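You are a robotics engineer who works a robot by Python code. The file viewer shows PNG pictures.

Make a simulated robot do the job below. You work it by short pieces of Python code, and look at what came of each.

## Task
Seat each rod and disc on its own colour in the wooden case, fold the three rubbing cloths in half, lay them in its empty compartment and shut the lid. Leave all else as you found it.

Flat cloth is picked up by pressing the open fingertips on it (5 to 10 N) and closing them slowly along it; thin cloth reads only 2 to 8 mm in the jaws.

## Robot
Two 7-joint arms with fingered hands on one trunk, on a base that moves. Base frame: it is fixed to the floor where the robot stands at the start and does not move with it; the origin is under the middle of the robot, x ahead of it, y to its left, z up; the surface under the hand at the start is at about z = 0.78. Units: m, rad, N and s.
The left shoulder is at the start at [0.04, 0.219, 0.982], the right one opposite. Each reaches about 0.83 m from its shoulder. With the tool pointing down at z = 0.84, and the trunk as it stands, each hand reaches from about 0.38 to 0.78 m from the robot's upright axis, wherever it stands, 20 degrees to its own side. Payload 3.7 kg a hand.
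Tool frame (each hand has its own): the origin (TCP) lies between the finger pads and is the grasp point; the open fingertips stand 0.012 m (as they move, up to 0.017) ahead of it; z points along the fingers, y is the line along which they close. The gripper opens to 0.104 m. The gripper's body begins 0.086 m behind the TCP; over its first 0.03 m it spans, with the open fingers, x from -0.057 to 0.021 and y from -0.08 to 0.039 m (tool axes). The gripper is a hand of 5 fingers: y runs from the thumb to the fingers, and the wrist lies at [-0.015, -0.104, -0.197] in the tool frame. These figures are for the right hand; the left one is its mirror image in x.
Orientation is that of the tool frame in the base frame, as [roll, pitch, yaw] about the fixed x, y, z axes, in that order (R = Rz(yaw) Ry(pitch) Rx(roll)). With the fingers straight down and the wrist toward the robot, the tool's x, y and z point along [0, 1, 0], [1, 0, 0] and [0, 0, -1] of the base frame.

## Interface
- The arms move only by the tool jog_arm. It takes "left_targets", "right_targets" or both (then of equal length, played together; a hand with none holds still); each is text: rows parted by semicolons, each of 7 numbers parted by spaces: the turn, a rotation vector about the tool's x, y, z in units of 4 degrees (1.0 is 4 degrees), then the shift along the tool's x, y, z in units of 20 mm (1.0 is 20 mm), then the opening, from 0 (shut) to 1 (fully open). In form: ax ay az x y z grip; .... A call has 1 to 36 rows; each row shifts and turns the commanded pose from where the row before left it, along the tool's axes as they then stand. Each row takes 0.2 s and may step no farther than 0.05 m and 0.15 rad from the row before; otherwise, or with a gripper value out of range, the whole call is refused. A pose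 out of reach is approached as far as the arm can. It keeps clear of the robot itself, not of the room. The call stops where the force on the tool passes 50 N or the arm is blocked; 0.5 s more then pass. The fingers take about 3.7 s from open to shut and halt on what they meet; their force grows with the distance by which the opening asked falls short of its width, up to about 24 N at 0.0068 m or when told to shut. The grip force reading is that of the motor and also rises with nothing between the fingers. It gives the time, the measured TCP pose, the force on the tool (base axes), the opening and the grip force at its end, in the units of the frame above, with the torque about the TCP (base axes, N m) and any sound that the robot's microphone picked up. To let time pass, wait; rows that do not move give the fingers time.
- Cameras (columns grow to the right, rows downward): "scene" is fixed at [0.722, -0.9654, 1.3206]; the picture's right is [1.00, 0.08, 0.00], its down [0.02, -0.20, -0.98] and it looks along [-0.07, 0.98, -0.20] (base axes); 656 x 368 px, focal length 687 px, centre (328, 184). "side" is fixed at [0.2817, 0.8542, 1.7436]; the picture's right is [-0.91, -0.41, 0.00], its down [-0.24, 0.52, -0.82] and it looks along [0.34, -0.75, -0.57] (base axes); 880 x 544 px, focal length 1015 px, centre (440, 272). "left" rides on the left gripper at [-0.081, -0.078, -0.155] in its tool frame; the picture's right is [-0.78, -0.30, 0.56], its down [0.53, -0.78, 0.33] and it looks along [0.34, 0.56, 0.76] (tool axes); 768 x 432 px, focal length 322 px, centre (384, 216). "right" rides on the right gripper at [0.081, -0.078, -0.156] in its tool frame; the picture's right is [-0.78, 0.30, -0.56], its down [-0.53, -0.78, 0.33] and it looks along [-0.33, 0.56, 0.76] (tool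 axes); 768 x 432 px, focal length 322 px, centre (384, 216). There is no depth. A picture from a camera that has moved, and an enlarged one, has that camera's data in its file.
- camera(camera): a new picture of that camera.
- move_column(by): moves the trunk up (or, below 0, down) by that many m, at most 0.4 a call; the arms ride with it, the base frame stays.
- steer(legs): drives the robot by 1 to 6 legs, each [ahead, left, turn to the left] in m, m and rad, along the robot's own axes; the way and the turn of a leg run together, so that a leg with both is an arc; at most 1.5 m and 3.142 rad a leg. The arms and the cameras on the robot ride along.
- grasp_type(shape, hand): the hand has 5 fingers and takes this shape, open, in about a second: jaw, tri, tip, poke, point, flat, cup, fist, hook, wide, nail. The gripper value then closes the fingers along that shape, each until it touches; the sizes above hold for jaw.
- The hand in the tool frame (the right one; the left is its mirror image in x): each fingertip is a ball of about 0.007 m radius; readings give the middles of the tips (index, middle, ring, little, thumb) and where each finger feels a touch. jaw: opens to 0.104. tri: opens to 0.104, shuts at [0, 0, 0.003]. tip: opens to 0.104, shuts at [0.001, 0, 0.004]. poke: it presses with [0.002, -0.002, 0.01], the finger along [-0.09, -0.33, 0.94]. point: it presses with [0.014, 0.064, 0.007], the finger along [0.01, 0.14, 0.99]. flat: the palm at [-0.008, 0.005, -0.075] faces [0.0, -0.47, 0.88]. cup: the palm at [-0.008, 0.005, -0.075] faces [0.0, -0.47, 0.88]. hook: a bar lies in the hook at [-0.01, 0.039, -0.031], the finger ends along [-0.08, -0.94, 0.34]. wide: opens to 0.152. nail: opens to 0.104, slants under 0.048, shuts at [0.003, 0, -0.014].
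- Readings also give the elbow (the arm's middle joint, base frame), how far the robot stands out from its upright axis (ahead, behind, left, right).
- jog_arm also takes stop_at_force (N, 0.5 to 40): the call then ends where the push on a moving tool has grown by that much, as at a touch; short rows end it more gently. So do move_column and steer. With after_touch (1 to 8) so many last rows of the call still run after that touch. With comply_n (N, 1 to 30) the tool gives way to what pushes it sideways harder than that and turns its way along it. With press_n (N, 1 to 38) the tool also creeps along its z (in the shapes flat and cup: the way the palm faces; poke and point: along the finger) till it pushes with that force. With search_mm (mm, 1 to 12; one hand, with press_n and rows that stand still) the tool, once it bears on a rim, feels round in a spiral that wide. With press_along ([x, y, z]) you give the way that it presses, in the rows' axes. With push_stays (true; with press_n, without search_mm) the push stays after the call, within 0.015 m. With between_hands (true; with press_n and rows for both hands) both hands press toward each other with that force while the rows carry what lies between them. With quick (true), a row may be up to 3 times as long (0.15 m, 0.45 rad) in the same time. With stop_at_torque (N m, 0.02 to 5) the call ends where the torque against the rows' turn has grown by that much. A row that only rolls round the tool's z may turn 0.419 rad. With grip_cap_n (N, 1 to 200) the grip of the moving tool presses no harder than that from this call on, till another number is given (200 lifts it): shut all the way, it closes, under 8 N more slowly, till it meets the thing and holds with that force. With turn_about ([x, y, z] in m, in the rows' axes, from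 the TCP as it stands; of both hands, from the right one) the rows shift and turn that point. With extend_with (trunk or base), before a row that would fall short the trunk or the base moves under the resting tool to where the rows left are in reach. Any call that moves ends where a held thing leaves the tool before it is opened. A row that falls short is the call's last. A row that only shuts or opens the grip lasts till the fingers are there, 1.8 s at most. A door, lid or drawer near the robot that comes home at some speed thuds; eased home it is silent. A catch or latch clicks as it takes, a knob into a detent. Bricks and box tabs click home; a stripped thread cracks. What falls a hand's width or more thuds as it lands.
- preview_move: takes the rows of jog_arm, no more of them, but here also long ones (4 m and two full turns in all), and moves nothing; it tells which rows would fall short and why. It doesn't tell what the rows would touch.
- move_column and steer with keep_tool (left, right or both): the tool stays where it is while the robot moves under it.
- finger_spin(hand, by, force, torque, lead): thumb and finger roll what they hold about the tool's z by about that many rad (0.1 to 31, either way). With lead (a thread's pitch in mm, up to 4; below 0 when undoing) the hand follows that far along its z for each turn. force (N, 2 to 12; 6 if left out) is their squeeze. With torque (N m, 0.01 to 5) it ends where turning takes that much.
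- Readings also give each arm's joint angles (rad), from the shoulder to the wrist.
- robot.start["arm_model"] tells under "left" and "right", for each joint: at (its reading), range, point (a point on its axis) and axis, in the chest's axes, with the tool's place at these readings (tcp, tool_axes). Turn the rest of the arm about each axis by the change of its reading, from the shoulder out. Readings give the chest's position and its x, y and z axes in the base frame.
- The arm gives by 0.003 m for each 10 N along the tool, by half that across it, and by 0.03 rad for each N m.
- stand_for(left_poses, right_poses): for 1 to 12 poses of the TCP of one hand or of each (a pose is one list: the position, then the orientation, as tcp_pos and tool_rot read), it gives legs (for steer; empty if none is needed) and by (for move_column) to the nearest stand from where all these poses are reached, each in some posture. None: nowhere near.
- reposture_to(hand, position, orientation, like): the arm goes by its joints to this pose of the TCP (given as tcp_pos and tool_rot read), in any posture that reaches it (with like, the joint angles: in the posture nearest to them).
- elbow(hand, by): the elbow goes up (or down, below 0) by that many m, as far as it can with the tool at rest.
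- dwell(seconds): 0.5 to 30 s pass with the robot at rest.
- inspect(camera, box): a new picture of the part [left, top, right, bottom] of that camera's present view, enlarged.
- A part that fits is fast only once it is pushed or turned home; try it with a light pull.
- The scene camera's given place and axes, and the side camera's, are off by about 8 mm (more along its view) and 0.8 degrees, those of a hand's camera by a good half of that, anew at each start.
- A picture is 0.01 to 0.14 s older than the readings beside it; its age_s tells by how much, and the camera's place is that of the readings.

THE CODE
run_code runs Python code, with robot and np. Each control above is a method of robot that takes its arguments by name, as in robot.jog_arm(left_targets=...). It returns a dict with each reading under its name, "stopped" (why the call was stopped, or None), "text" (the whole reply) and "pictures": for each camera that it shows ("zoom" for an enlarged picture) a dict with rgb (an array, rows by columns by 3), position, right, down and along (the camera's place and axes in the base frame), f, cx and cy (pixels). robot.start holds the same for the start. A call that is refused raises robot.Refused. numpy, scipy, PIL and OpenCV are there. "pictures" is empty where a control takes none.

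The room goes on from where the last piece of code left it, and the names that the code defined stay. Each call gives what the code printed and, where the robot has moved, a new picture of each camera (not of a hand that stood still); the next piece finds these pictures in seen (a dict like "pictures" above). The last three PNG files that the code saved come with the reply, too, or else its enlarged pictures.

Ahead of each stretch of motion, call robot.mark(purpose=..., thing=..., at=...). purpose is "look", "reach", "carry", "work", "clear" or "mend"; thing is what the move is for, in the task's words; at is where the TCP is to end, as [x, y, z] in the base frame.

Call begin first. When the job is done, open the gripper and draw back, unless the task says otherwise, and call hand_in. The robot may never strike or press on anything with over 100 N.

Request:
begin()

```text
The code runs in /workdir/runs/start0.
clock: 0.0
left_tcp_pos: [0.4603, 0.2658, 1.1635]
left_tool_rot: [-3.136, -0.007, 1.571]
left_ft_force: [0.0, 0.0, 0.0]
left_torque: [0.0, 0.0, 0.0]
left_opening: 0.1037
left_grasp_force: 0.1
left_shape: jaw
left_fingertips: [[-0.006, 0.0578, 0.0037], [0.0109, 0.0591, 0.0038], [0.0283, 0.0596, -0.0001], [0.0425, 0.057, -0.0179], [0.0002, -0.0594, 0.0021]]
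left_joint angles: [2.543, 0.768, -1.723, 1.37, 1.78, -1.7, 0.593]
left_elbow: [0.1789, 0.4249, 1.1801]
right_tcp_pos: [0.5648, -0.1683, 1.1757]
right_tool_rot: [-3.14, 0.005, 1.571]
right_ft_force: [0.0, 0.0, 0.0]
right_torque: [0.0, 0.0, 0.0]
right_opening: 0.1037
right_grasp_force: 0.1
right_shape: jaw
right_fingertips: [[0.0062, 0.0583, 0.0034], [-0.0113, 0.0587, 0.0038], [-0.0282, 0.0589, 0.0005], [-0.0429, 0.056, -0.0192], [0.0, -0.0593, 0.0023]]
right_joint angles: [2.234, 0.321, -1.335, 0.822, -1.728, 1.759, -2.656]
right_elbow: [0.2791, -0.301, 1.174]
trunk travel left (down, up): [-0.218, 0.253]
robot x, y, heading: [0.0013, 0.0014, 0.001]
stands out: [0.64, 0.43, 0.5, 0.37]
chest position: [0.0014, 0.0005, 0.9809]
chest axes: [[1.0, 0.0, -0.0014], [0.0, 1.0, -0.0006], [0.0014, 0.0006, 1.0]]
at 0 s; pictures: scene, right, left, side
```

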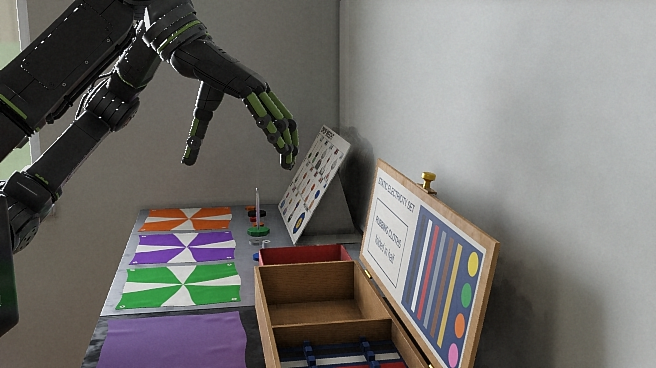

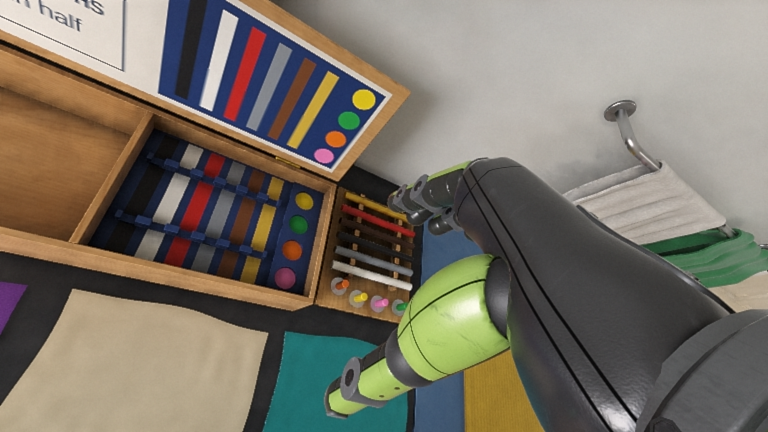

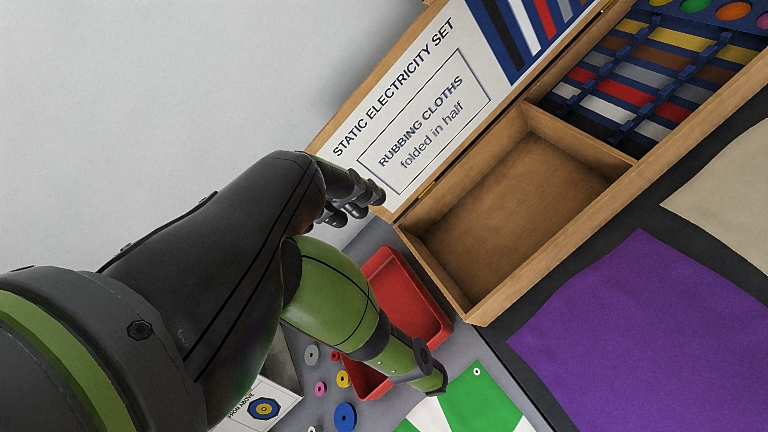

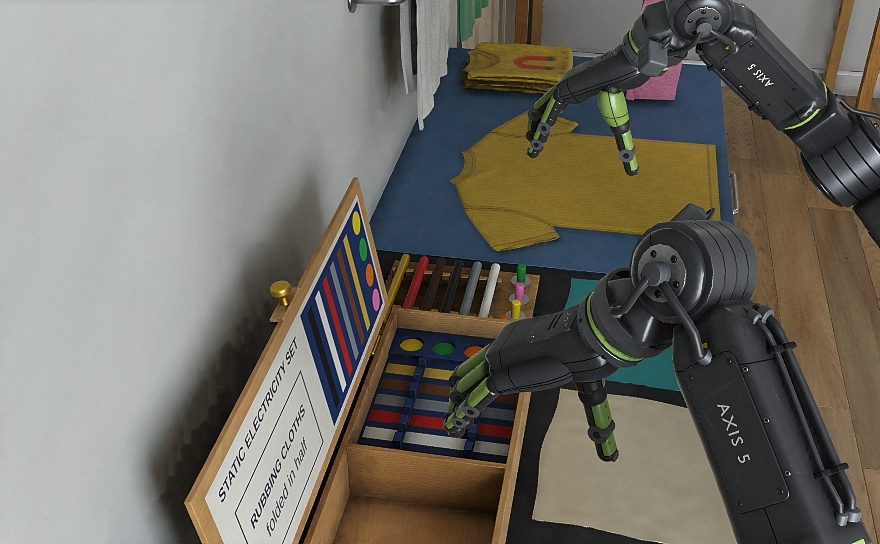

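```python
import numpy as np, json
from PIL import Image
S=robot.start
print(S.keys())
for k,v in S['pictures'].items():
    print(k,{a:(b if a!='rgb' else b.shape) for a,b in v.items()})
print(json.dumps(S['arm_model']))
def save(p,name):
    Image.fromarray(p['rgb'] if isinstance(p,dict) else p).save(name)
r=robot.inspect(camera='right',box=[300,170,450,330]); z1=r['pictures']['zoom']; save(z1,'a.png'); print(r['text'])
r=robot.inspect(camera='right',box=[60,90,350,320]); z2=r['pictures']['zoom']; save(z2,'b.png')
r=robot.inspect(camera='side',box=[370,240,560,360]); z3=r['pictures']['zoom']; save(z3,'c.png')
print({a:(b if a!='rgb' else b.shape) for a,b in z1.items()})
```

```text
dict_keys(['stopped', 'text', 'clock', 'left_tcp_pos', 'left_tool_rot', 'left_ft_force', 'left_torque', 'left_opening', 'left_grasp_force', 'left_shape', 'left_fingertips', 'left_joint angles', 'left_elbow', 'right_tcp_pos', 'right_tool_rot', 'right_ft_force', 'right_torque', 'right_opening', 'right_grasp_force', 'right_shape', 'right_fingertips', 'right_joint angles', 'right_elbow', 'trunk travel left (down, up)', 'robot x, y, heading', 'stands out', 'chest position', 'chest axes', 'pictures', 'arm_model'])
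scene {'position': array([ 0.722 , -0.9654,  1.3206]), 'right': array([0.9971, 0.0756, 0.    ]), 'down': array([ 0.0151, -0.1986, -0.98  ]), 'along': array([-0.0741,  0.9772, -0.1992]), 'f': 686.7, 'cx': 328.0, 'cy': 184.0, 'age_s': 0.119, 'rgb': (368, 656, 3)}
right {'position': array([ 0.4869, -0.086 ,  1.3312]), 'right': array([ 0.2979, -0.7724,  0.5609]), 'down': array([-0.7762, -0.538 , -0.3287]), 'along': array([ 0.5556, -0.3375, -0.7598]), 'f': 322.5, 'cx': 384.0, 'cy': 216.0, 'age_s': 0.14, 'rgb': (432, 768, 3)}
left {'position': array([0.384 , 0.1841, 1.3192]), 'right': array([-0.2965, -0.7729, -0.561 ]), 'down': array([-0.7792,  0.5354, -0.3258]), 'along': array([ 0.5522,  0.3406, -0.761 ]), 'f': 322.5, 'cx': 384.0, 'cy': 216.0, 'age_s': 0.129, 'rgb': (432, 768, 3)}
side {'position': array([0.2817, 0.8542, 1.7436]), 'right': array([-0.9103, -0.4139,  0.    ]), 'down': array([-0.2372,  0.5218, -0.8194]), 'along': array([ 0.3391, -0.7459, -0.5732]), 'f': 1015.1, 'cx': 440.0, 'cy': 272.0, 'age_s': 0.123, 'rgb': (544, 880, 3)}
{"left": {"at": [2.54347, 0.76829, -1.72212, 1.37078, 1.78058, -1.6996, 0.59254], "range": [[-1.15192, 2.96706], [-0.40143, 2.56563], [-2.56563, 2.56563], [0.03491, 2.51327], [-2.86234, 2.86234], [-2.00713, 2.00713], [-3.00197, 3.00197]], "point": [[0.0386, 0.15, 0.0007], [0.0386, 0.2185, 0.0008], [0.0771, 0.2846, 0.0574], [0.177, 0.4246, 0.1993], [0.2374, 0.3886, 0.2644], [0.353, 0.2774, 0.3822], [0.3861, 0.2778, 0.3383]], "axis": [[0.0, -1.0, -0.0006], [-0.8271, -0.0004, 0.562], [-0.4041, -0.6945, -0.5953], [0.7588, 0.1089, -0.6422], [-0.5809, 0.559, -0.5917], [-0.4461, -0.8267, -0.3429], [-0.6005, -0.0076, 0.7996]], "slides": [false, false, false, false, false, false, false], "tcp": [0.4572, 0.2642, 0.1847], "tool_axes": [[-0.0006, 1.0, 0.0091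], [1.0, 0.0006, -0.0017], [-0.0017, 0.0091, -1.0]]}, "right": {"at": [2.23437, 0.32097, -1.33518, 0.82135, -1.72718, 1.76016, -2.65674], "range": [[-1.15192, 2.96706], [-0.40143, 2.56563], [-2.56563, 2.56563], [0.03491, 2.51327], [-2.86234, 2.86234], [-2.00713, 2.00713], [-3.00197, 3.00197]], "point": [[0.0386, -0.1513, 0.0005], [0.0386, -0.2198, 0.0005], [0.1097, -0.2498, 0.0562], [0.2774, -0.3015, 0.1936], [0.3414, -0.2756, 0.2601], [0.4569, -0.184, 0.3939], [0.49, -0.1842, 0.3501]], "axis": [[0.0, -1.0, -0.0006], [0.617, 0.0005, -0.7869], [0.7467, -0.3159, 0.5853], [-0.658, -0.2219, 0.7196], [0.58, 0.4601, 0.6722], [-0.3719, 0.8838, -0.284], [0.6026, -0.0029, -0.798]], "slides": [false, false, false, false, false, false, false], "tcp": [0.5615, -0.1697, 0.1968], "tool_axes": [[0.0, 1.0, -0.0036], [1.0, 0.0, 0.001], [0.001, -0.0036, -1.0]]}}
2.70 times; it has an f, cx and cy of its own
{'position': array([ 0.4869, -0.086 ,  1.3312]), 'right': array([ 0.2979, -0.7724,  0.5609]), 'down': array([-0.7762, -0.538 , -0.3287]), 'along': array([ 0.5556, -0.3375, -0.7598]), 'f': 870.7, 'cx': 408.3, 'cy': 124.2, 'age_s': 0.14, 'rgb': (432, 768, 3)}
at 0 s; pictures: a.png, b.png, c.png
```

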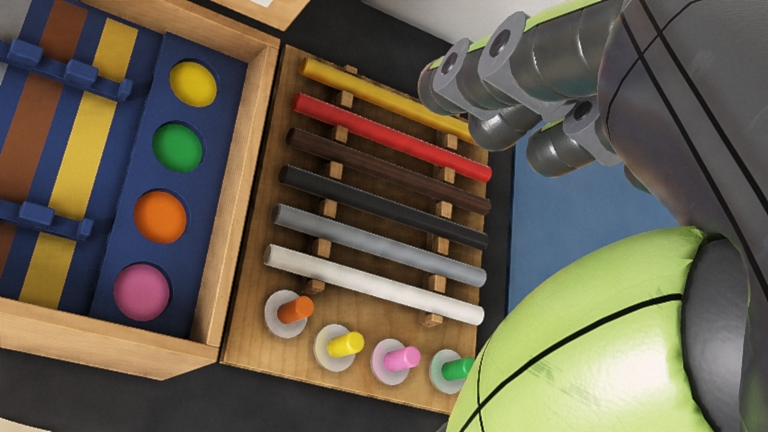

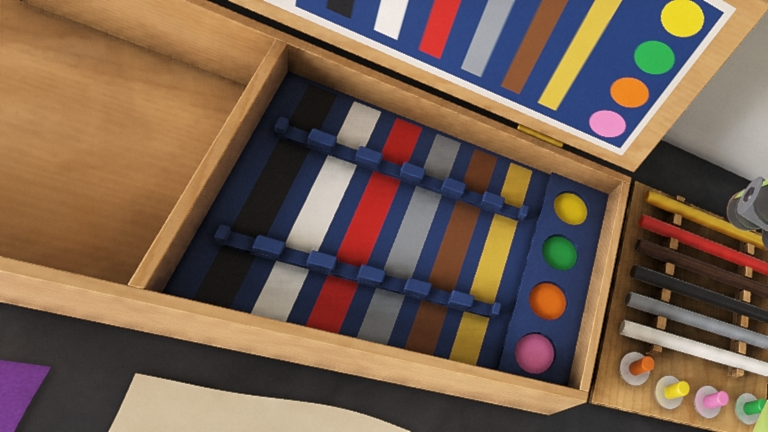

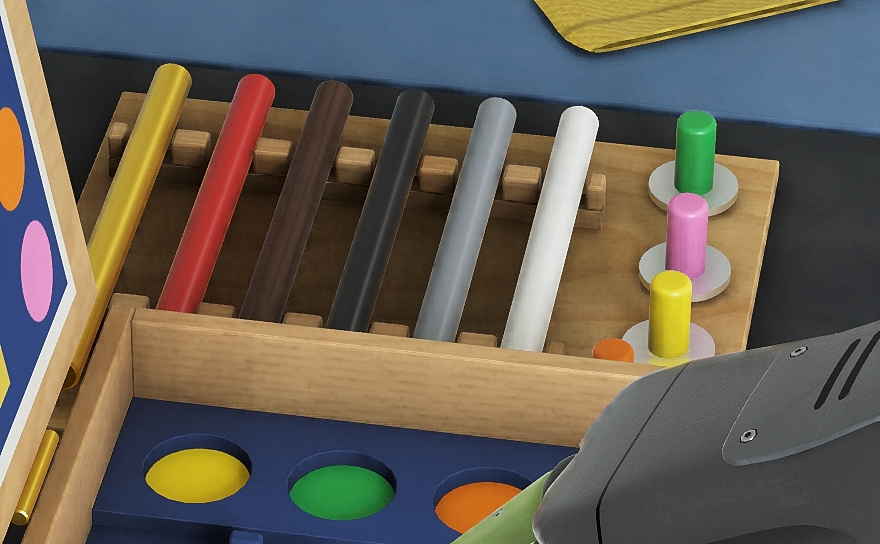

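```python
def ray(p,u,v):
    d=p['along']+p['right']*(u-p['cx'])/p['f']+p['down']*(v-p['cy'])/p['f']
    return np.array(p['position']),d/np.linalg.norm(d)
def onz(p,u,v,z):
    o,d=ray(p,u,v); return o+d*(z-o[2])/d[2]
def proj(p,X):
    q=np.array(X)-p['position']; 
    M=np.array([p['right'],p['down'],p['along']]).T
    a=np.linalg.solve(M,q)
    return np.array([p['cx']+p['f']*a[0]/a[2],p['cy']+p['f']*a[1]/a[2]])
def tri(*obs):
    A=np.zeros((3,3));b=np.zeros(3);rs=[]
    for p,u,v in obs:
        o,d=ray(p,u,v);M=np.eye(3)-np.outer(d,d);A+=M;b+=M@o;rs.append((o,d))
    X=np.linalg.solve(A,b)
    return X.round(4),[round(float(np.linalg.norm(np.cross(X-o,d))),4) for o,d in rs]
def zoom(cam,box,name=None):
    z=robot.inspect(camera=cam,box=box)['pictures']['zoom']
    if name: save(z,name)
    return z
P0=S['pictures']
z4=zoom('scene',[220,230,450,368],'a.png')
z5=zoom('scene',[350,140,530,368],'b.png')
z6=zoom('side',[320,290,560,500],'c.png')
```

```text
at 0 s; pictures: a.png, b.png, c.png
```

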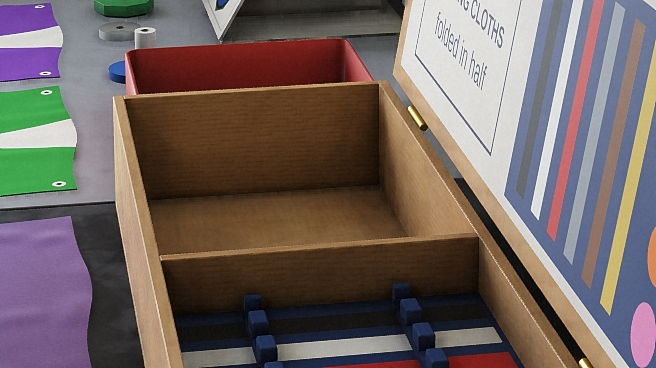

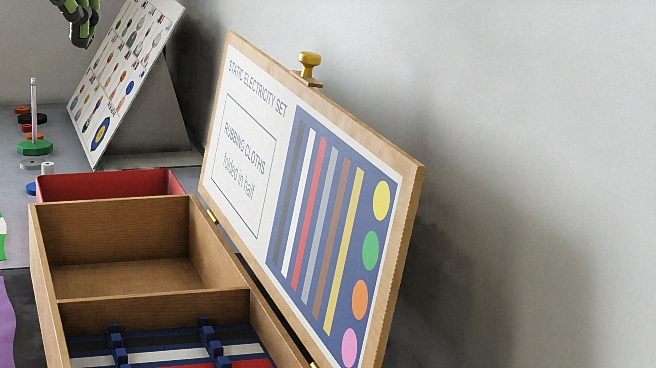

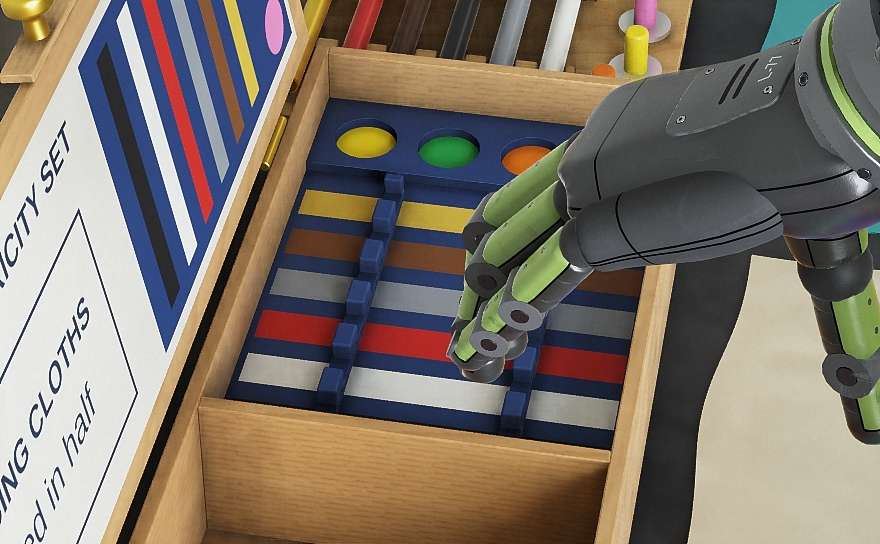

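```python
z7=zoom('left',[380,0,768,220],'a.png')
z8=zoom('left',[380,130,768,350],'b.png')
z9=zoom('right',[0,215,420,432],'c.png')
```

```text
at 0 s; pictures: a.png, b.png, c.png
```

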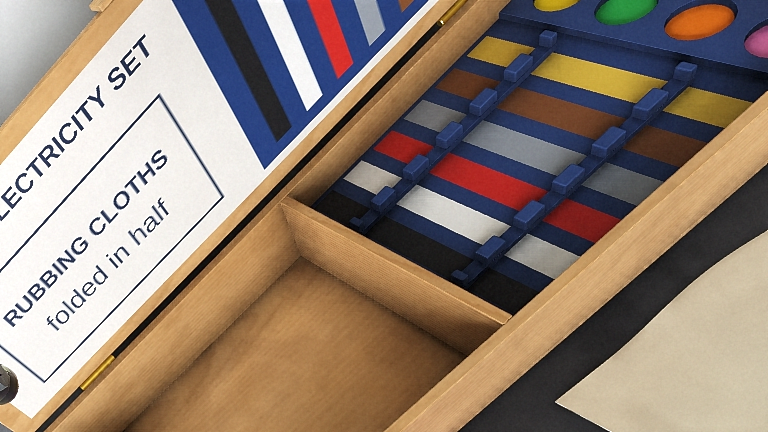

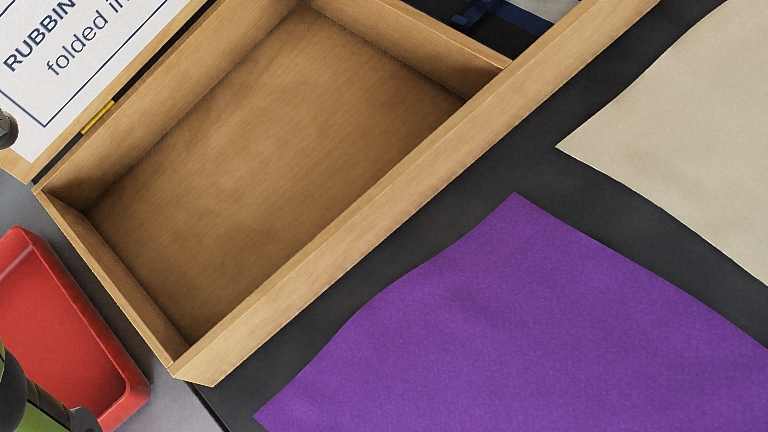

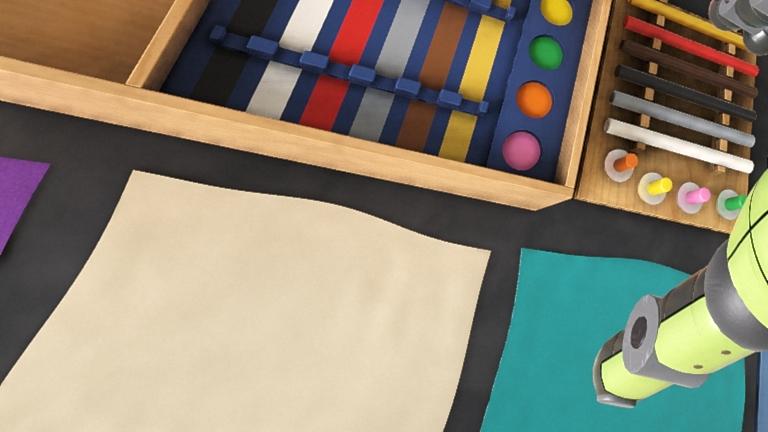

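```python
print('beige corner far-left',tri((z9,133,170),(z8,555,147)))
print('purple corner far-right',tri((z9,50,164),(z8,514,192)))
print('orange well',tri((z1,160,217),(z7,699,22)))
print('green well',tri((z1,177,148),(z3,342,492)))
print('yellow well',tri((z1,193,83),(z3,197,476)))
print('divider back',tri((z2,277,41),(z7,281,203),(z6,200,406)))
print('divider front',tri((z2,131,285),(z7,504,323),(z6,609,462)))
print('green handle top',tri((z1,466,367),(z3,696,118)))
print('pink handle top',tri((z1,411,357),(z3,687,201)))
print('yellow handle top',tri((z1,354,343),(z3,670,280)))
print('orange handle top',tri((z1,305,306),(z3,613,348)))
print('case FL top outer', tri((z8,170,375),(z4,114,97)))
print('case BL top inner', tri((z8,42,192),(z4,379,83)))
print('case BL bottom inner', tri((z8,87,213),(z4,380,184)))
print('case BR top inner', tri((z1,268,47),(z3,132,318)))
print('purple far-left', tri((z8,253,416),(z4,72,217)))
print('beige far right', tri((z9,491,251),(z6,750,255)))
```

```text
beige corner far-left (array([0.5272, 0.032 , 0.7699]), [0.0025, 0.0025])
purple corner far-right (array([0.5122, 0.0702, 0.7701]), [0.0027, 0.0027])
orange well (array([ 0.6989, -0.1802,  0.8133]), [0.0015, 0.0015])
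green well (array([ 0.739 , -0.1669,  0.827 ]), [0.0018, 0.0018])
yellow well (array([ 0.7844, -0.1552,  0.8271]), [0.0012, 0.0012])
divider back (array([0.7493, 0.0927, 0.8604]), [0.0019, 0.0025, 0.0038])
divider front (array([0.5619, 0.0459, 0.8622]), [0.0034, 0.0014, 0.0024])
green handle top (array([ 0.7198, -0.4328,  0.8077]), [0.002, 0.002])
pink handle top (array([ 0.7059, -0.3869,  0.8054]), [0.0019, 0.0019])
yellow handle top (array([ 0.694 , -0.3403,  0.8061]), [0.0023, 0.0023])
orange handle top (array([ 0.6982, -0.2959,  0.8071]), [0.0014, 0.0014])
case FL top outer (array([0.4795, 0.3225, 0.8894]), [0.0009, 0.0009])
case BL top inner (array([0.6688, 0.3639, 0.8868]), [0.0069, 0.0069])
case BL bottom inner (array([0.6705, 0.3607, 0.8079]), [0.0063, 0.0063])
case BR top inner (array([ 0.8191, -0.1811,  0.8605]), [0.0014, 0.0014])
purple far-left (array([0.4482, 0.3057, 0.8002]), [0.0001, 0.0001])
beige far right (array([ 0.5771, -0.2187,  0.7696]), [0.0032, 0.0032])
at 0 s; pictures: none, as the robot has not moved
```

```python
Z={}
Z['s1']=zoom('scene',[360,150,510,290],'s1.png')
Z['s2']=zoom('scene',[380,230,520,368],'s2.png')
Z['s3']=zoom('scene',[60,270,280,368],'s3.png')
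Z['d1']=zoom('side',[260,170,420,350],'d1.png')
Z['d2']=zoom('side',[170,320,380,544],'d2.png')
Z['d3']=zoom('side',[500,260,780,544],'d3.png')
Z['r1']=zoom('right',[220,40,420,190],'r1.png')
Z['r2']=zoom('right',[20,0,240,130],'r2.png')
Z['l1']=zoom('left',[320,60,520,230],'l1.png')
Z['l2']=zoom('left',[420,0,640,124],'l2.png')
import os;print(os.getcwd())
```

```text
/workdir/runs/start0
at 0 s; pictures: r2.png, l1.png, l2.png
```

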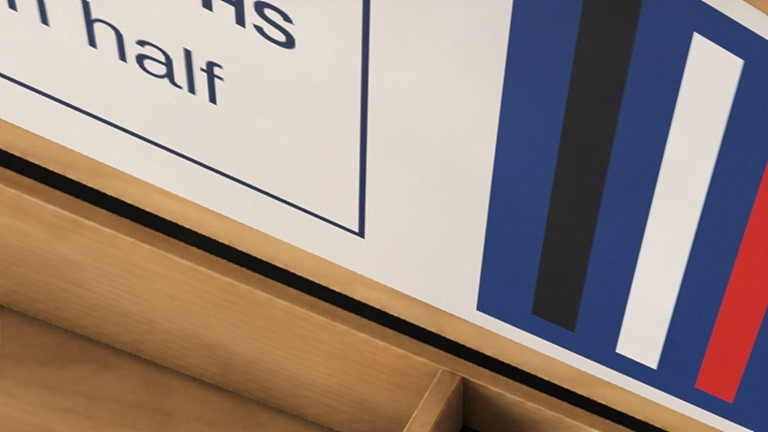

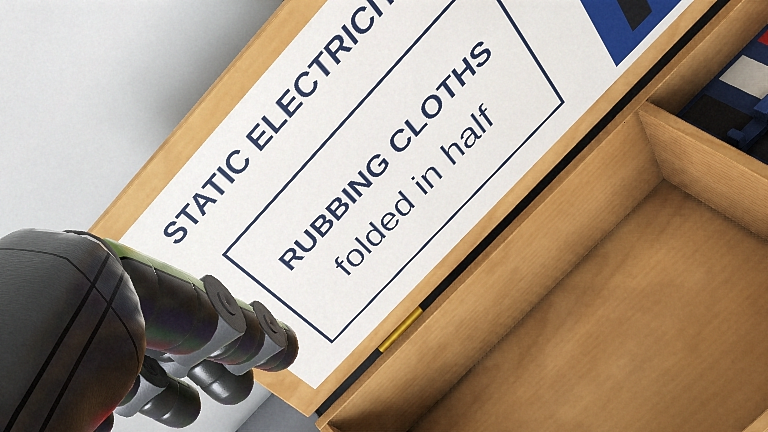

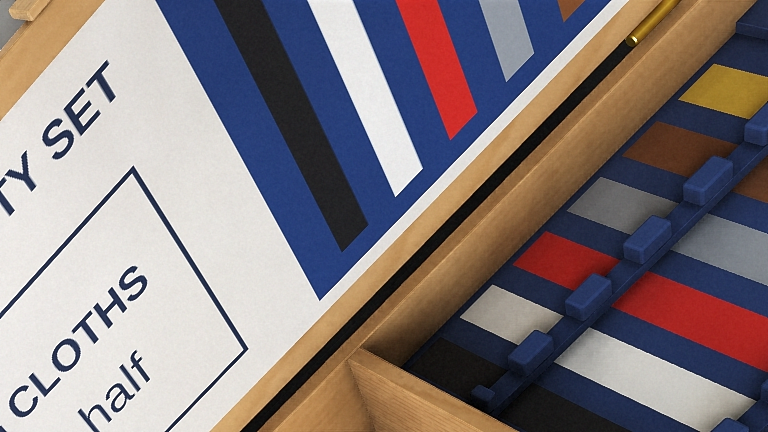

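View /workdir/runs/start0/s1.png

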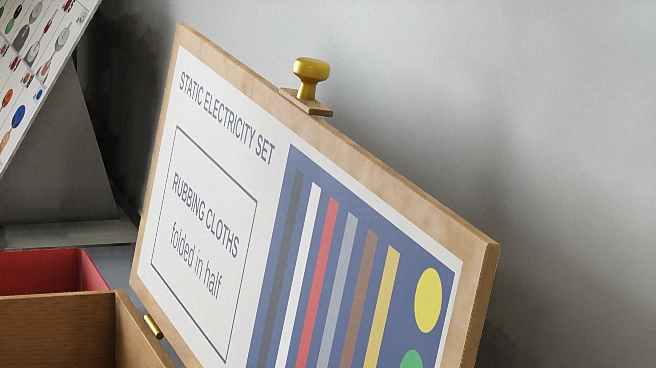

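View /workdir/runs/start0/s2.png

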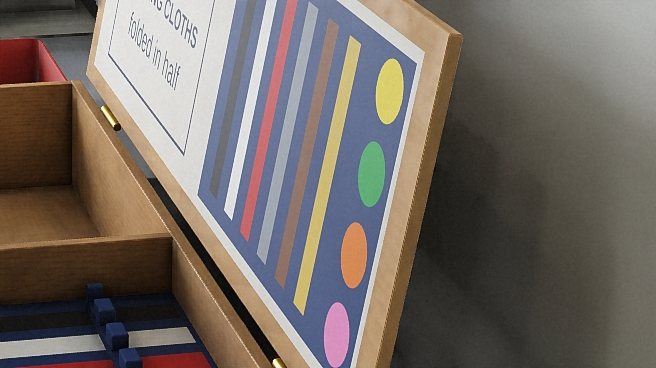

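View /workdir/runs/start0/s3.png

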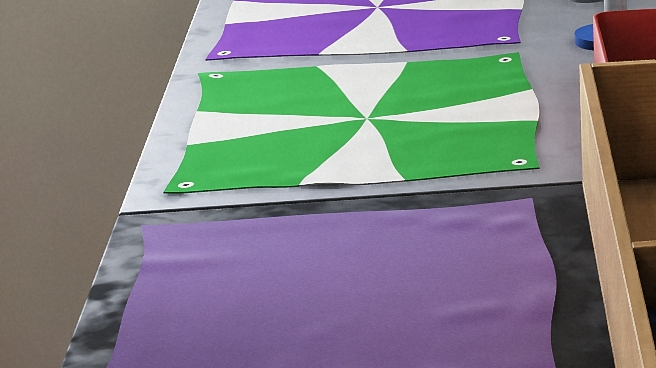

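View /workdir/runs/start0/d1.png

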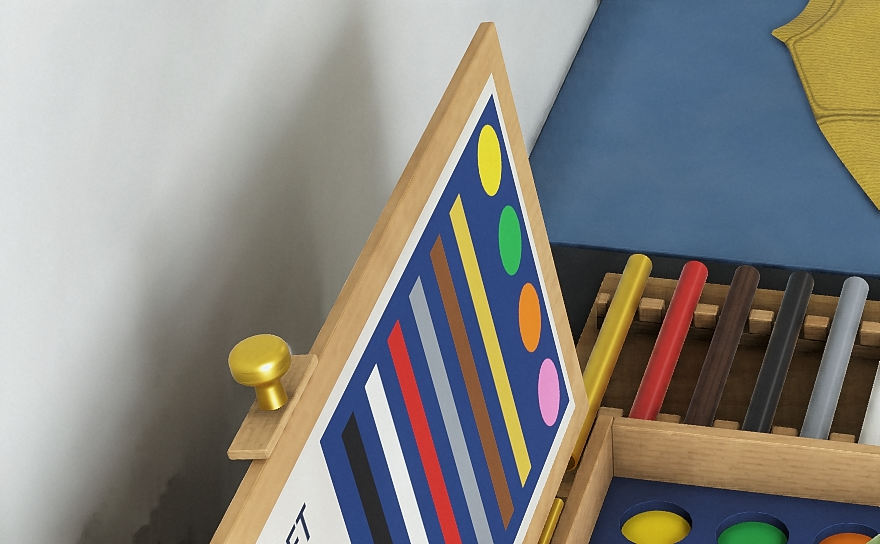

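View /workdir/runs/start0/d2.png

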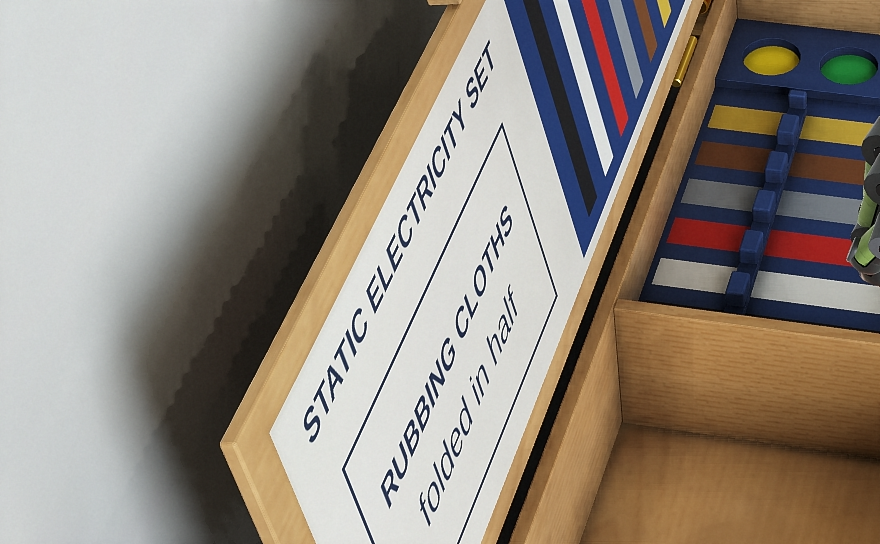

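View /workdir/runs/start0/d3.png

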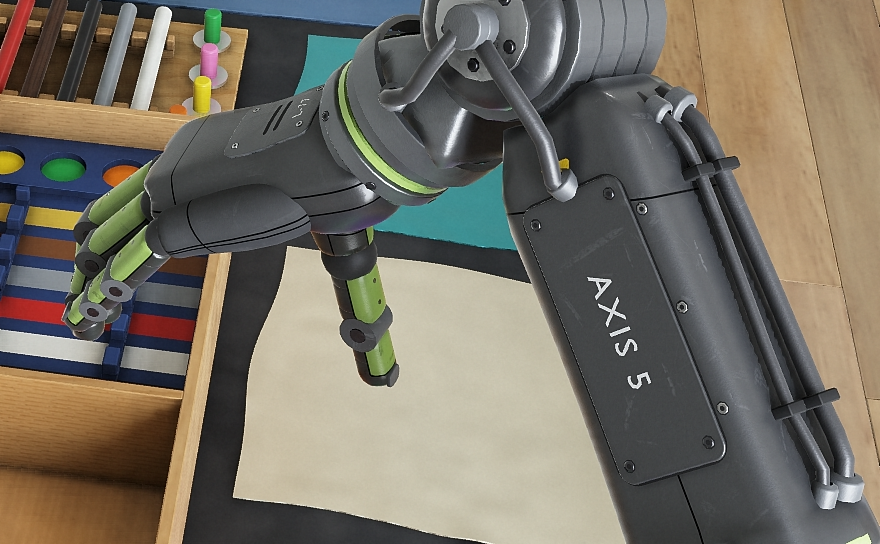

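View /workdir/runs/start0/r1.png

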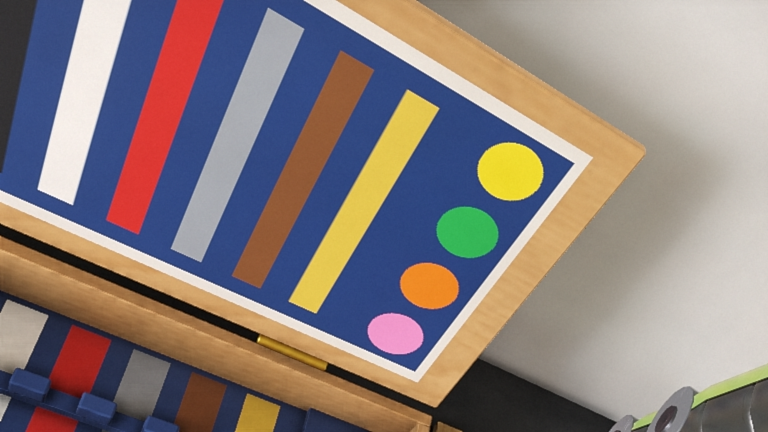

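```python
from scipy.spatial.transform import Rotation as Rot
from scipy.optimize import least_squares
def Rm(rpy): return Rot.from_euler('xyz',rpy).as_matrix()
def rpy(R): return Rot.from_matrix(R).as_euler('xyz')
# tag pictures: cam name + shot id
def tag(p,cam,shot=0): p['cam']=cam; p['shot']=shot; return p
for k,p in P0.items(): tag(p,k)
for p,c in [(z1,'right'),(z2,'right'),(z3,'side'),(z4,'scene'),(z5,'scene'),(z6,'side'),(z7,'left'),(z8,'left'),(z9,'right')]: tag(p,c)
for k,p in Z.items(): tag(p,{'s':'scene','d':'side','r':'right','l':'left'}[k[0]])
OBS={
'lidY':[(Z['s2'],390,92),(Z['d1'],489.5,160),(Z['r1'],510.5,171.5)],
'lidG':[(Z['s2'],372,174),(Z['d1'],510,240),(Z['r1'],467.5,232)],
'lidO':[(Z['s2'],354.5,255),(Z['d1'],530,317),(Z['r1'],429.5,285.5)],
'lidP':[(Z['s2'],336.5,335),(Z['d1'],548.5,392),(Z['r1'],395.5,333.5)],
'blueTR':[(Z['s2'],416,63),(Z['d1'],492,94),(Z['r1'],574,162)],
'blueTL':[(Z['s1'],290,144),(Z['d1'],320,440)],
'blueBL':[(Z['s2'],197,195),(Z['d2'],584,257),(Z['r2'],477,310),(Z['l2'],320,300)],
'blueBR':[(Z['d1'],569,402),(Z['r1'],416,371)],
'frBR':[(Z['s2'],184,155),(Z['d2'],557,296),(Z['r2'],364,238),(Z['l2'],247,349)],
'frTR':[(Z['s1'],257,202),(Z['d2'],503,124),(Z['l2'],134,166)],
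'frTL':[(Z['s1'],176,125),(Z['d2'],342,469),(Z['l1'],223,254)],
'frBL':[(Z['s1'],151,263),(Z['l1'],332,343)],
'beigeFL':[(z9,133,170),(z8,555,147),(Z['d3'],233,497)],
'beigeFR':[(z9,491,251),(Z['d3'],287,246)],
'purpleFR':[(z9,50,164),(z8,514,192)],
'purpleFL':[(z8,253,416),(Z['s3'],532,198)],
'tealFL':[(z9,521,248)],
'hG':[(z1,466,367),(z3,696,118)],
'hP':[(z1,411,357),(z3,687,201)],
'hY':[(z1,354,343),(z3,670,280)],
'hO':[(z1,305,306),(z3,613,348)],
'divB':[(z2,277,41),(Z['r2'],440,370),(Z['l2'],347,359),(z6,200,406)],
'divF':[(z2,131,285),(z7,504,323),(z6,609,462)],
'caseFLo':[(z8,170,375),(z4,114,97)],
'caseBRi':[(z1,268,47),(z3,132,318)],
'stYBL':[(Z['l2'],679,98),(z6,299,213)],
'stYBR':[(Z['l2'],714,64),(z6,306,191)],
'stRBL':[(Z['l2'],513,263),(z6,254,337)],
'stRBR':[(Z['l2'],545,231),(z6,263,310)],
'stWBL':[(Z['l2'],461,316),(z6,238,381)],
'stWBR':[(Z['l2'],493,285),(z6,247,353)],
}
del OBS['tealFL']
def corr(p,dr,dt):
    q=dict(p);R=Rot.from_rotvec(dr).as_matrix()
    for k in('right','down','along'): q[k]=R@p[k]
    q['position']=p['position']+dt
    return q
cams=['scene','side','right','left']
def BA(OBS,extra=None):
    names=list(OBS)
    X0=np.array([tri(*OBS[n])[0] for n in names])
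    def res(x):
        C={c:(x[6*i:6*i+3],x[6*i+3:6*i+6]) for i,c in enumerate(cams)}
        X=x[24:].reshape(-1,3);r=[]
        for n,Xi in zip(names,X):
            for p,u,v in OBS[n]:
                r+=list((proj(corr(p,*C[p['cam']]),Xi)-[u,v])/1.5)
        for c in cams:
            sr,st=(np.radians(.8)/1.5,.008/1.3) if c in('scene','side') else (np.radians(.6)/1.5,.0055/1.5)
            r+=list(C[c][0]/sr)+list(C[c][1]/st)
        D=dict(zip(names,X))
        if extra: r+=extra(D)
        return np.array(r)
    s=least_squares(res,np.r_[np.zeros(24),X0.ravel()],loss='soft_l1')
    C={c:(s.x[6*i:6*i+3],s.x[6*i+3:6*i+6]) for i,c in enumerate(cams)}
    return C,dict(zip(names,s.x[24:].reshape(-1,3)))
def ex(D):
    r=[]
    g=[D[k][2] for k in('beigeFL','beigeFR','purpleFR','purpleFL')]
    r+=list((np.array(g)-np.mean(g))/.001)
    g=[D[k][2] for k in('hG','hP','hY','hO')]
    r+=list((np.array(g)-np.mean(g))/.001)
    r+=[(D['blueTL'][2]-D['blueTR'][2])/.0005,(D['blueBL'][2]-D['blueBR'][2])/.0005,(D['frTL'][2]-D['frTR'][2])/.0005,(D['divB'][2]-D['divF'][2])/.0005]
    return r
C,D=BA(OBS,ex)
for c in cams: print(c,np.degrees(C[c][0]).round(2),(C[c][1]*1000).round(1))
for n in D: print(n,D[n].round(4),[np.round(proj(corr(p,*C[p['cam']]),D[n])-[u,v],1).tolist() for p,u,v in OBS[n]])
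```

```text
scene [-1.09  0.43 -0.49] [ 0.8  2.5 -0.5]
side [0.09 0.22 0.12] [-0.7 -1.3  2.7]
right [ 0.52 -0.13 -0.09] [ 3.5 -2.  -5.4]
left [-0.25 -0.3  -0.05] [-3.6  1.5  3. ]
lidY [ 0.8481 -0.1277  1.0308] [[-0.2, -0.3], [-0.5, 0.2], [0.2, 0.4]]
lidG [ 0.8408 -0.1295  0.99  ] [[-0.2, -0.1], [-0.4, -0.1], [-0.0, 0.4]]
lidO [ 0.8336 -0.1314  0.9492] [[-0.2, -0.1], [-0.5, -0.2], [-0.1, 0.6]]
lidP [ 0.8265 -0.1333  0.9082] [[0.6, -0.3], [0.1, -0.2], [-0.5, 0.7]]
blueTR [ 0.8565 -0.1476  1.0516] [[-0.1, 0.5], [-0.3, -0.5], [-0.6, 0.3]]
blueTL [0.7962 0.0973 1.0514] [[0.4, -0.9], [0.2, 0.0]]
blueBL [0.767  0.0906 0.8875] [[-0.1, -0.2], [0.4, 1.2], [0.5, -0.0], [-0.2, -0.1]]
blueBR [ 0.8286 -0.156   0.8874] [[-0.5, -2.0], [-1.7, 0.7]]
frBR [0.7599 0.1283 0.898 ] [[-0.4, 0.7], [0.5, 0.2], [0.3, -0.8], [-0.0, -0.0]]
frTR [0.7786 0.1321 1.0039] [[0.0, 0.7], [0.3, -0.9], [-0.4, 0.4]]
frTL [0.729  0.3364 1.0039] [[0.5, 0.0], [0.3, 0.0], [-0.3, 0.1]]
frBL [0.7101 0.3327 0.8977] [[-0.6, 0.6], [-0.6, -0.5]]
beigeFL [0.5288 0.0319 0.774 ] [[0.2, 0.7], [0.0, 0.1], [-0.7, 0.3]]
beigeFR [ 0.5766 -0.2137  0.7736] [[-0.3, 0.2], [-0.2, -0.3]]
purpleFR [0.5143 0.0699 0.7737] [[-0.1, 0.1], [-0.0, -0.2]]
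purpleFL [0.4518 0.3118 0.7736] [[-0.4, -0.6], [-0.7, -0.1]]
hG [ 0.7172 -0.4234  0.813 ] [[2.7, -0.5], [0.2, 1.1]]
hP [ 0.7025 -0.376   0.8126] [[0.3, -0.7], [0.3, 0.1]]
hY [ 0.6914 -0.331   0.8125] [[0.2, -1.3], [0.5, 0.1]]
hO [ 0.6954 -0.2882  0.8124] [[-0.9, 0.7], [-0.3, -0.6]]
divB [0.7494 0.0929 0.8622] [[-1.8, -1.2], [0.8, -0.6], [1.8, -0.1], [0.1, 0.7]]
divF [0.5626 0.0454 0.8622] [[0.1, 0.5], [0.1, 1.2], [-0.7, -0.5]]
caseFLo [0.4857 0.3319 0.8615] [[0.7, 0.7], [1.2, -0.4]]
caseBRi [ 0.8172 -0.1777  0.8621] [[0.3, -0.4], [0.2, 0.2]]
stYBL [ 0.7896 -0.0854  0.8273] [[-0.0, -0.0], [0.0, 0.0]]
stYBR [ 0.7954 -0.105   0.8254] [[-0.0, -0.1], [0.0, 0.1]]
stRBL [0.7682 0.0066 0.8253] [[0.2, 0.5], [-0.3, -0.4]]
stRBR [ 0.7725 -0.0117  0.8262] [[-0.1, -0.2], [0.1, 0.2]]
stWBL [0.7608 0.0373 0.8247] [[0.0, 0.0], [-0.0, -0.0]]
stWBR [0.7655 0.0185 0.8248] [[-0.3, -0.9], [0.5, 0.8]]
at 0 s; pictures: none, as the robot has not moved
```

```python
import cv2
def cp(p): return corr(p,*C[p['cam']])
A=np.radians(13.9)
U=np.array([np.cos(A),np.sin(A),0]);V=np.array([-np.sin(A),np.cos(A),0]);Zv=np.array([0,0,1.])
def uv(X): X=np.array(X);return np.array([X@U,X@V,X[2]])
def xy(u,v,z): return u*U+v*V+z*Zv
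def projN(p,X):
    M=np.array([p['right'],p['down'],p['along']]).T
    a=(X-p['position'])@np.linalg.inv(M).T
    return p['cx']+p['f']*a[...,0]/a[...,2],p['cy']+p['f']*a[...,1]/a[...,2],a[...,2]
def ortho(ps,u0,u1,v0,v1,z,s=2000,grid=0.02,name=None):
    # picture up = +u, left = +v
    H=int((u1-u0)*s);W=int((v1-v0)*s)
    uu=u1-(np.arange(H)+.5)/s;vv=v1-(np.arange(W)+.5)/s
    X=uu[:,None,None]*U+vv[None,:,None]*V+z*Zv
    out=np.zeros((H,W,3),np.uint8)
    for p in (ps if isinstance(ps,list) else [ps]):
        a,b,d=projN(p,X)
        im=cv2.remap(p['rgb'],(a-.5).astype(np.float32),(b-.5).astype(np.float32),cv2.INTER_LINEAR)
        m=(d>0)&(a>1)&(b>1)&(a<p['rgb'].shape[1]-1)&(b<p['rgb'].shape[0]-1)
        out[m]=im[m]
    if grid:
        ov=out.copy()
        for g in np.arange(np.ceil(u0/grid),u1/grid)*grid:
            y=int((u1-g)*s);cv2.line(ov,(0,y),(W,y),(255,255,255),1)
        for g in np.arange(np.ceil(v0/grid),v1/grid)*grid:
            x=int((v1-g)*s);cv2.line(ov,(x,0),(x,H),(255,255,255),1)
        out=cv2.addWeighted(out,.75,ov,.25,0)
        for g in np.arange(np.ceil(u0/grid),u1/grid)*grid:
            cv2.putText(out,'%.2f'%g,(0,int((u1-g)*s)+4),0,.38,(0,255,255),1)
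        for g in np.arange(np.ceil(v0/grid),v1/grid)*grid:
            cv2.putText(out,'%.2f'%g,(int((v1-g)*s)-16,10),0,.38,(0,255,255),1)
    if name: save(out,name)
    return out
for n in D: print(n,uv(D[n]).round(4))
ortho([cp(P0['scene']),cp(P0['side']),cp(P0['left']),cp(P0['right'])][0:2],0.15,1.0,-0.75,0.35,0.773,s=900,grid=.05,name='a.png')
ortho([cp(P0['right'])],0.15,1.0,-0.75,0.35,0.773,s=900,grid=.05,name='b.png')
ortho([cp(P0['scene']),cp(P0['left'])],0.15,1.0,-0.75,0.35,0.773,s=900,grid=.05,name='c.png')
```

```text
lidY [ 0.7926 -0.3276  1.0308]
lidG [ 0.7851 -0.3277  0.99  ]
lidO [ 0.7777 -0.3279  0.9492]
lidP [ 0.7702 -0.3279  0.9082]
blueTR [ 0.7959 -0.349   1.0516]
blueTL [ 0.7963 -0.0969  1.0514]
blueBL [ 0.7663 -0.0963  0.8875]
blueBR [ 0.7669 -0.3505  0.8874]
frBR [ 0.7685 -0.058   0.898 ]
frTR [ 0.7876 -0.0589  1.0039]
frTL [0.7884 0.1514 1.0039]
frBL [0.7692 0.1524 0.8977]
beigeFL [ 0.521  -0.0961  0.774 ]
beigeFR [ 0.5083 -0.346   0.7736]
purpleFR [ 0.516  -0.0557  0.7737]
purpleFL [0.5135 0.1941 0.7736]
hG [ 0.5945 -0.5833  0.813 ]
hP [ 0.5916 -0.5337  0.8126]
hY [ 0.5916 -0.4874  0.8125]
hO [ 0.6058 -0.4468  0.8124]
divB [ 0.7498 -0.0898  0.8622]
divF [ 0.557  -0.0911  0.8622]
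caseFLo [0.5512 0.2055 0.8615]
caseBRi [ 0.7505 -0.3688  0.8621]
stYBL [ 0.746  -0.2726  0.8273]
stYBR [ 0.7469 -0.293   0.8254]
stRBL [ 0.7473 -0.1781  0.8253]
stRBR [ 0.747  -0.1969  0.8262]
stWBL [ 0.7475 -0.1466  0.8247]
stWBR [ 0.7475 -0.166   0.8248]
at 0 s; pictures: a.png, b.png, c.png
```

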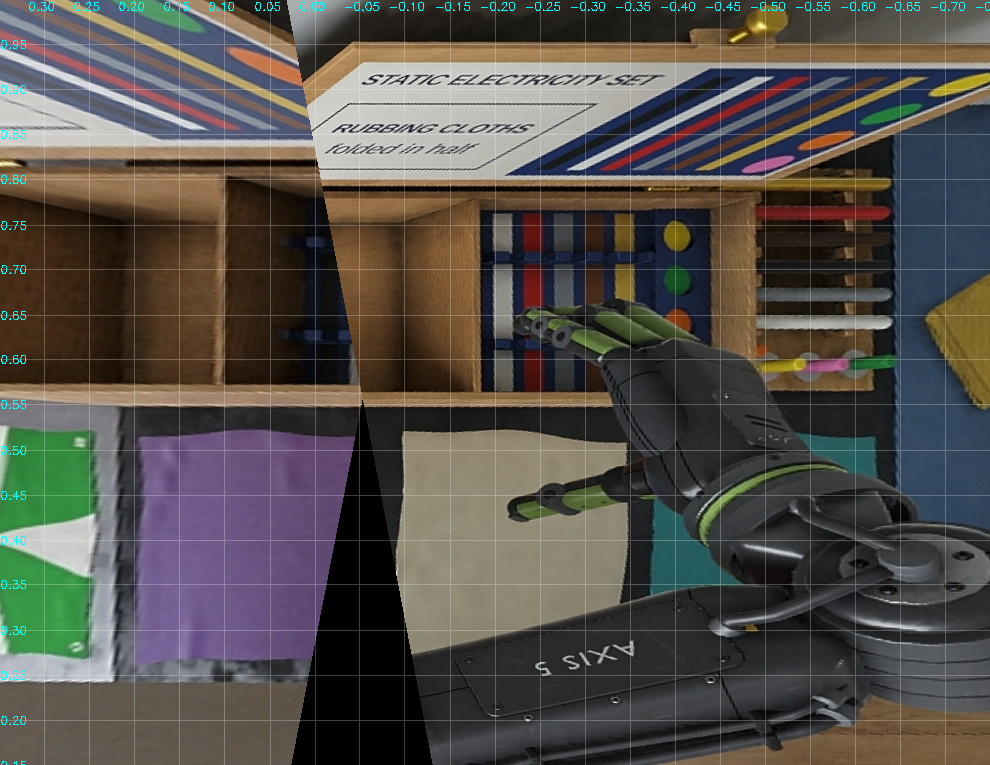

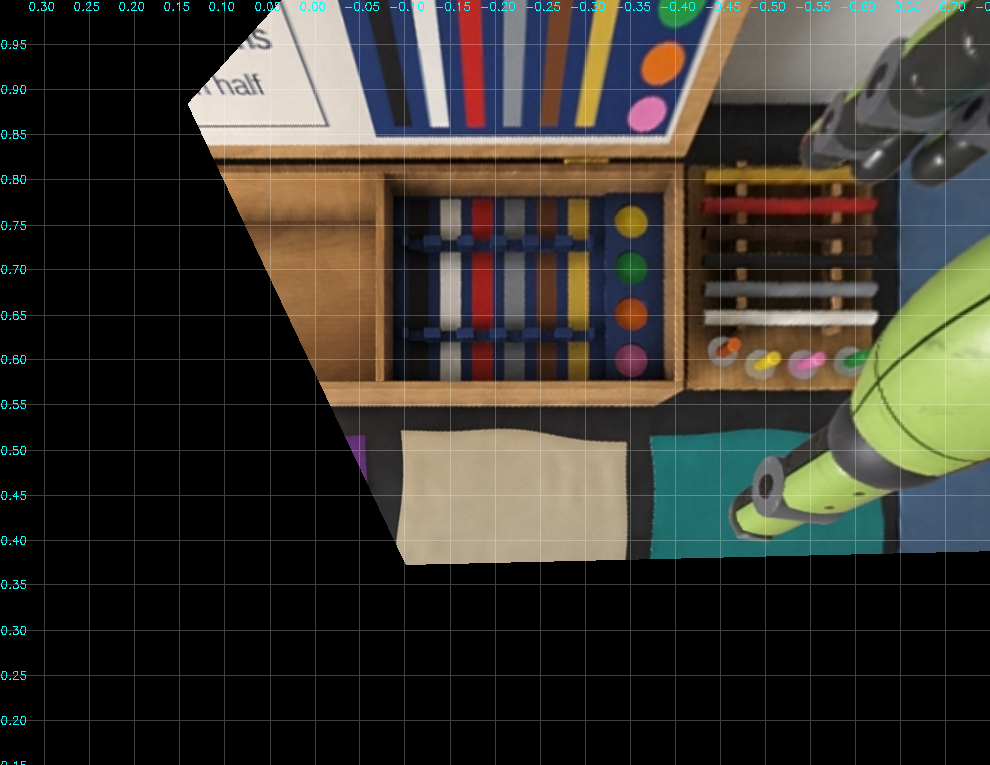

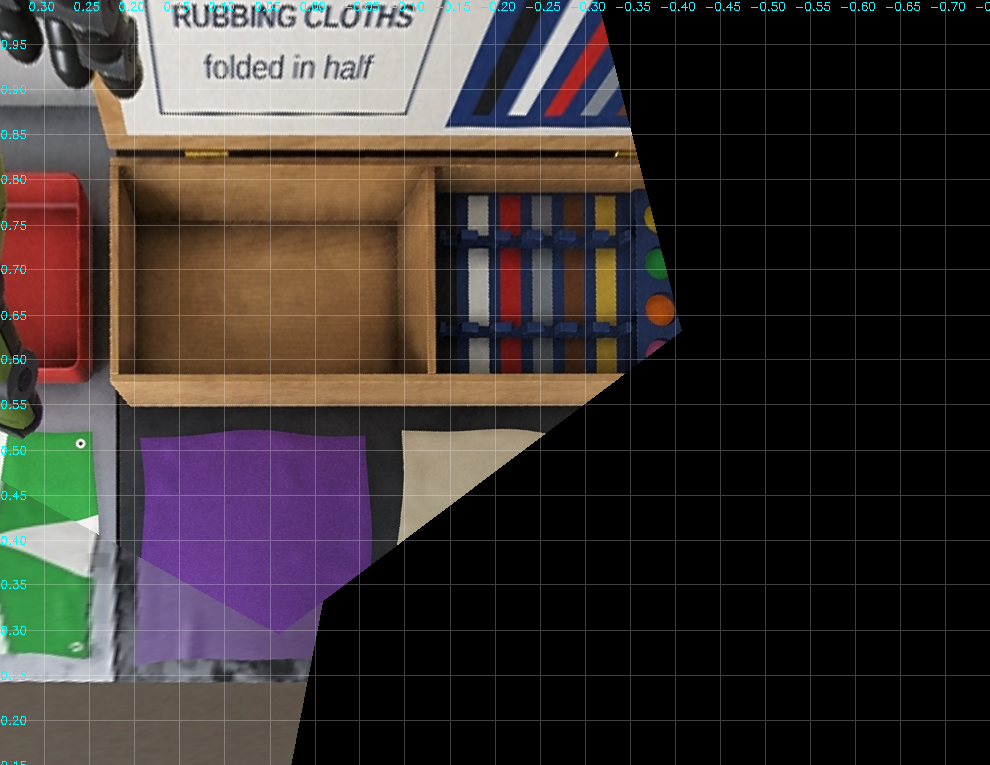

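```python
Z['r3']=tag(zoom('right',[325,180,425,300],'a.png'),'right')
Z['d4']=tag(zoom('side',[385,245,535,325],'b.png'),'side')
Z['r4']=tag(zoom('right',[105,130,320,295],'c.png'),'right')
```

```text
at 0 s; pictures: a.png, b.png, c.png
```

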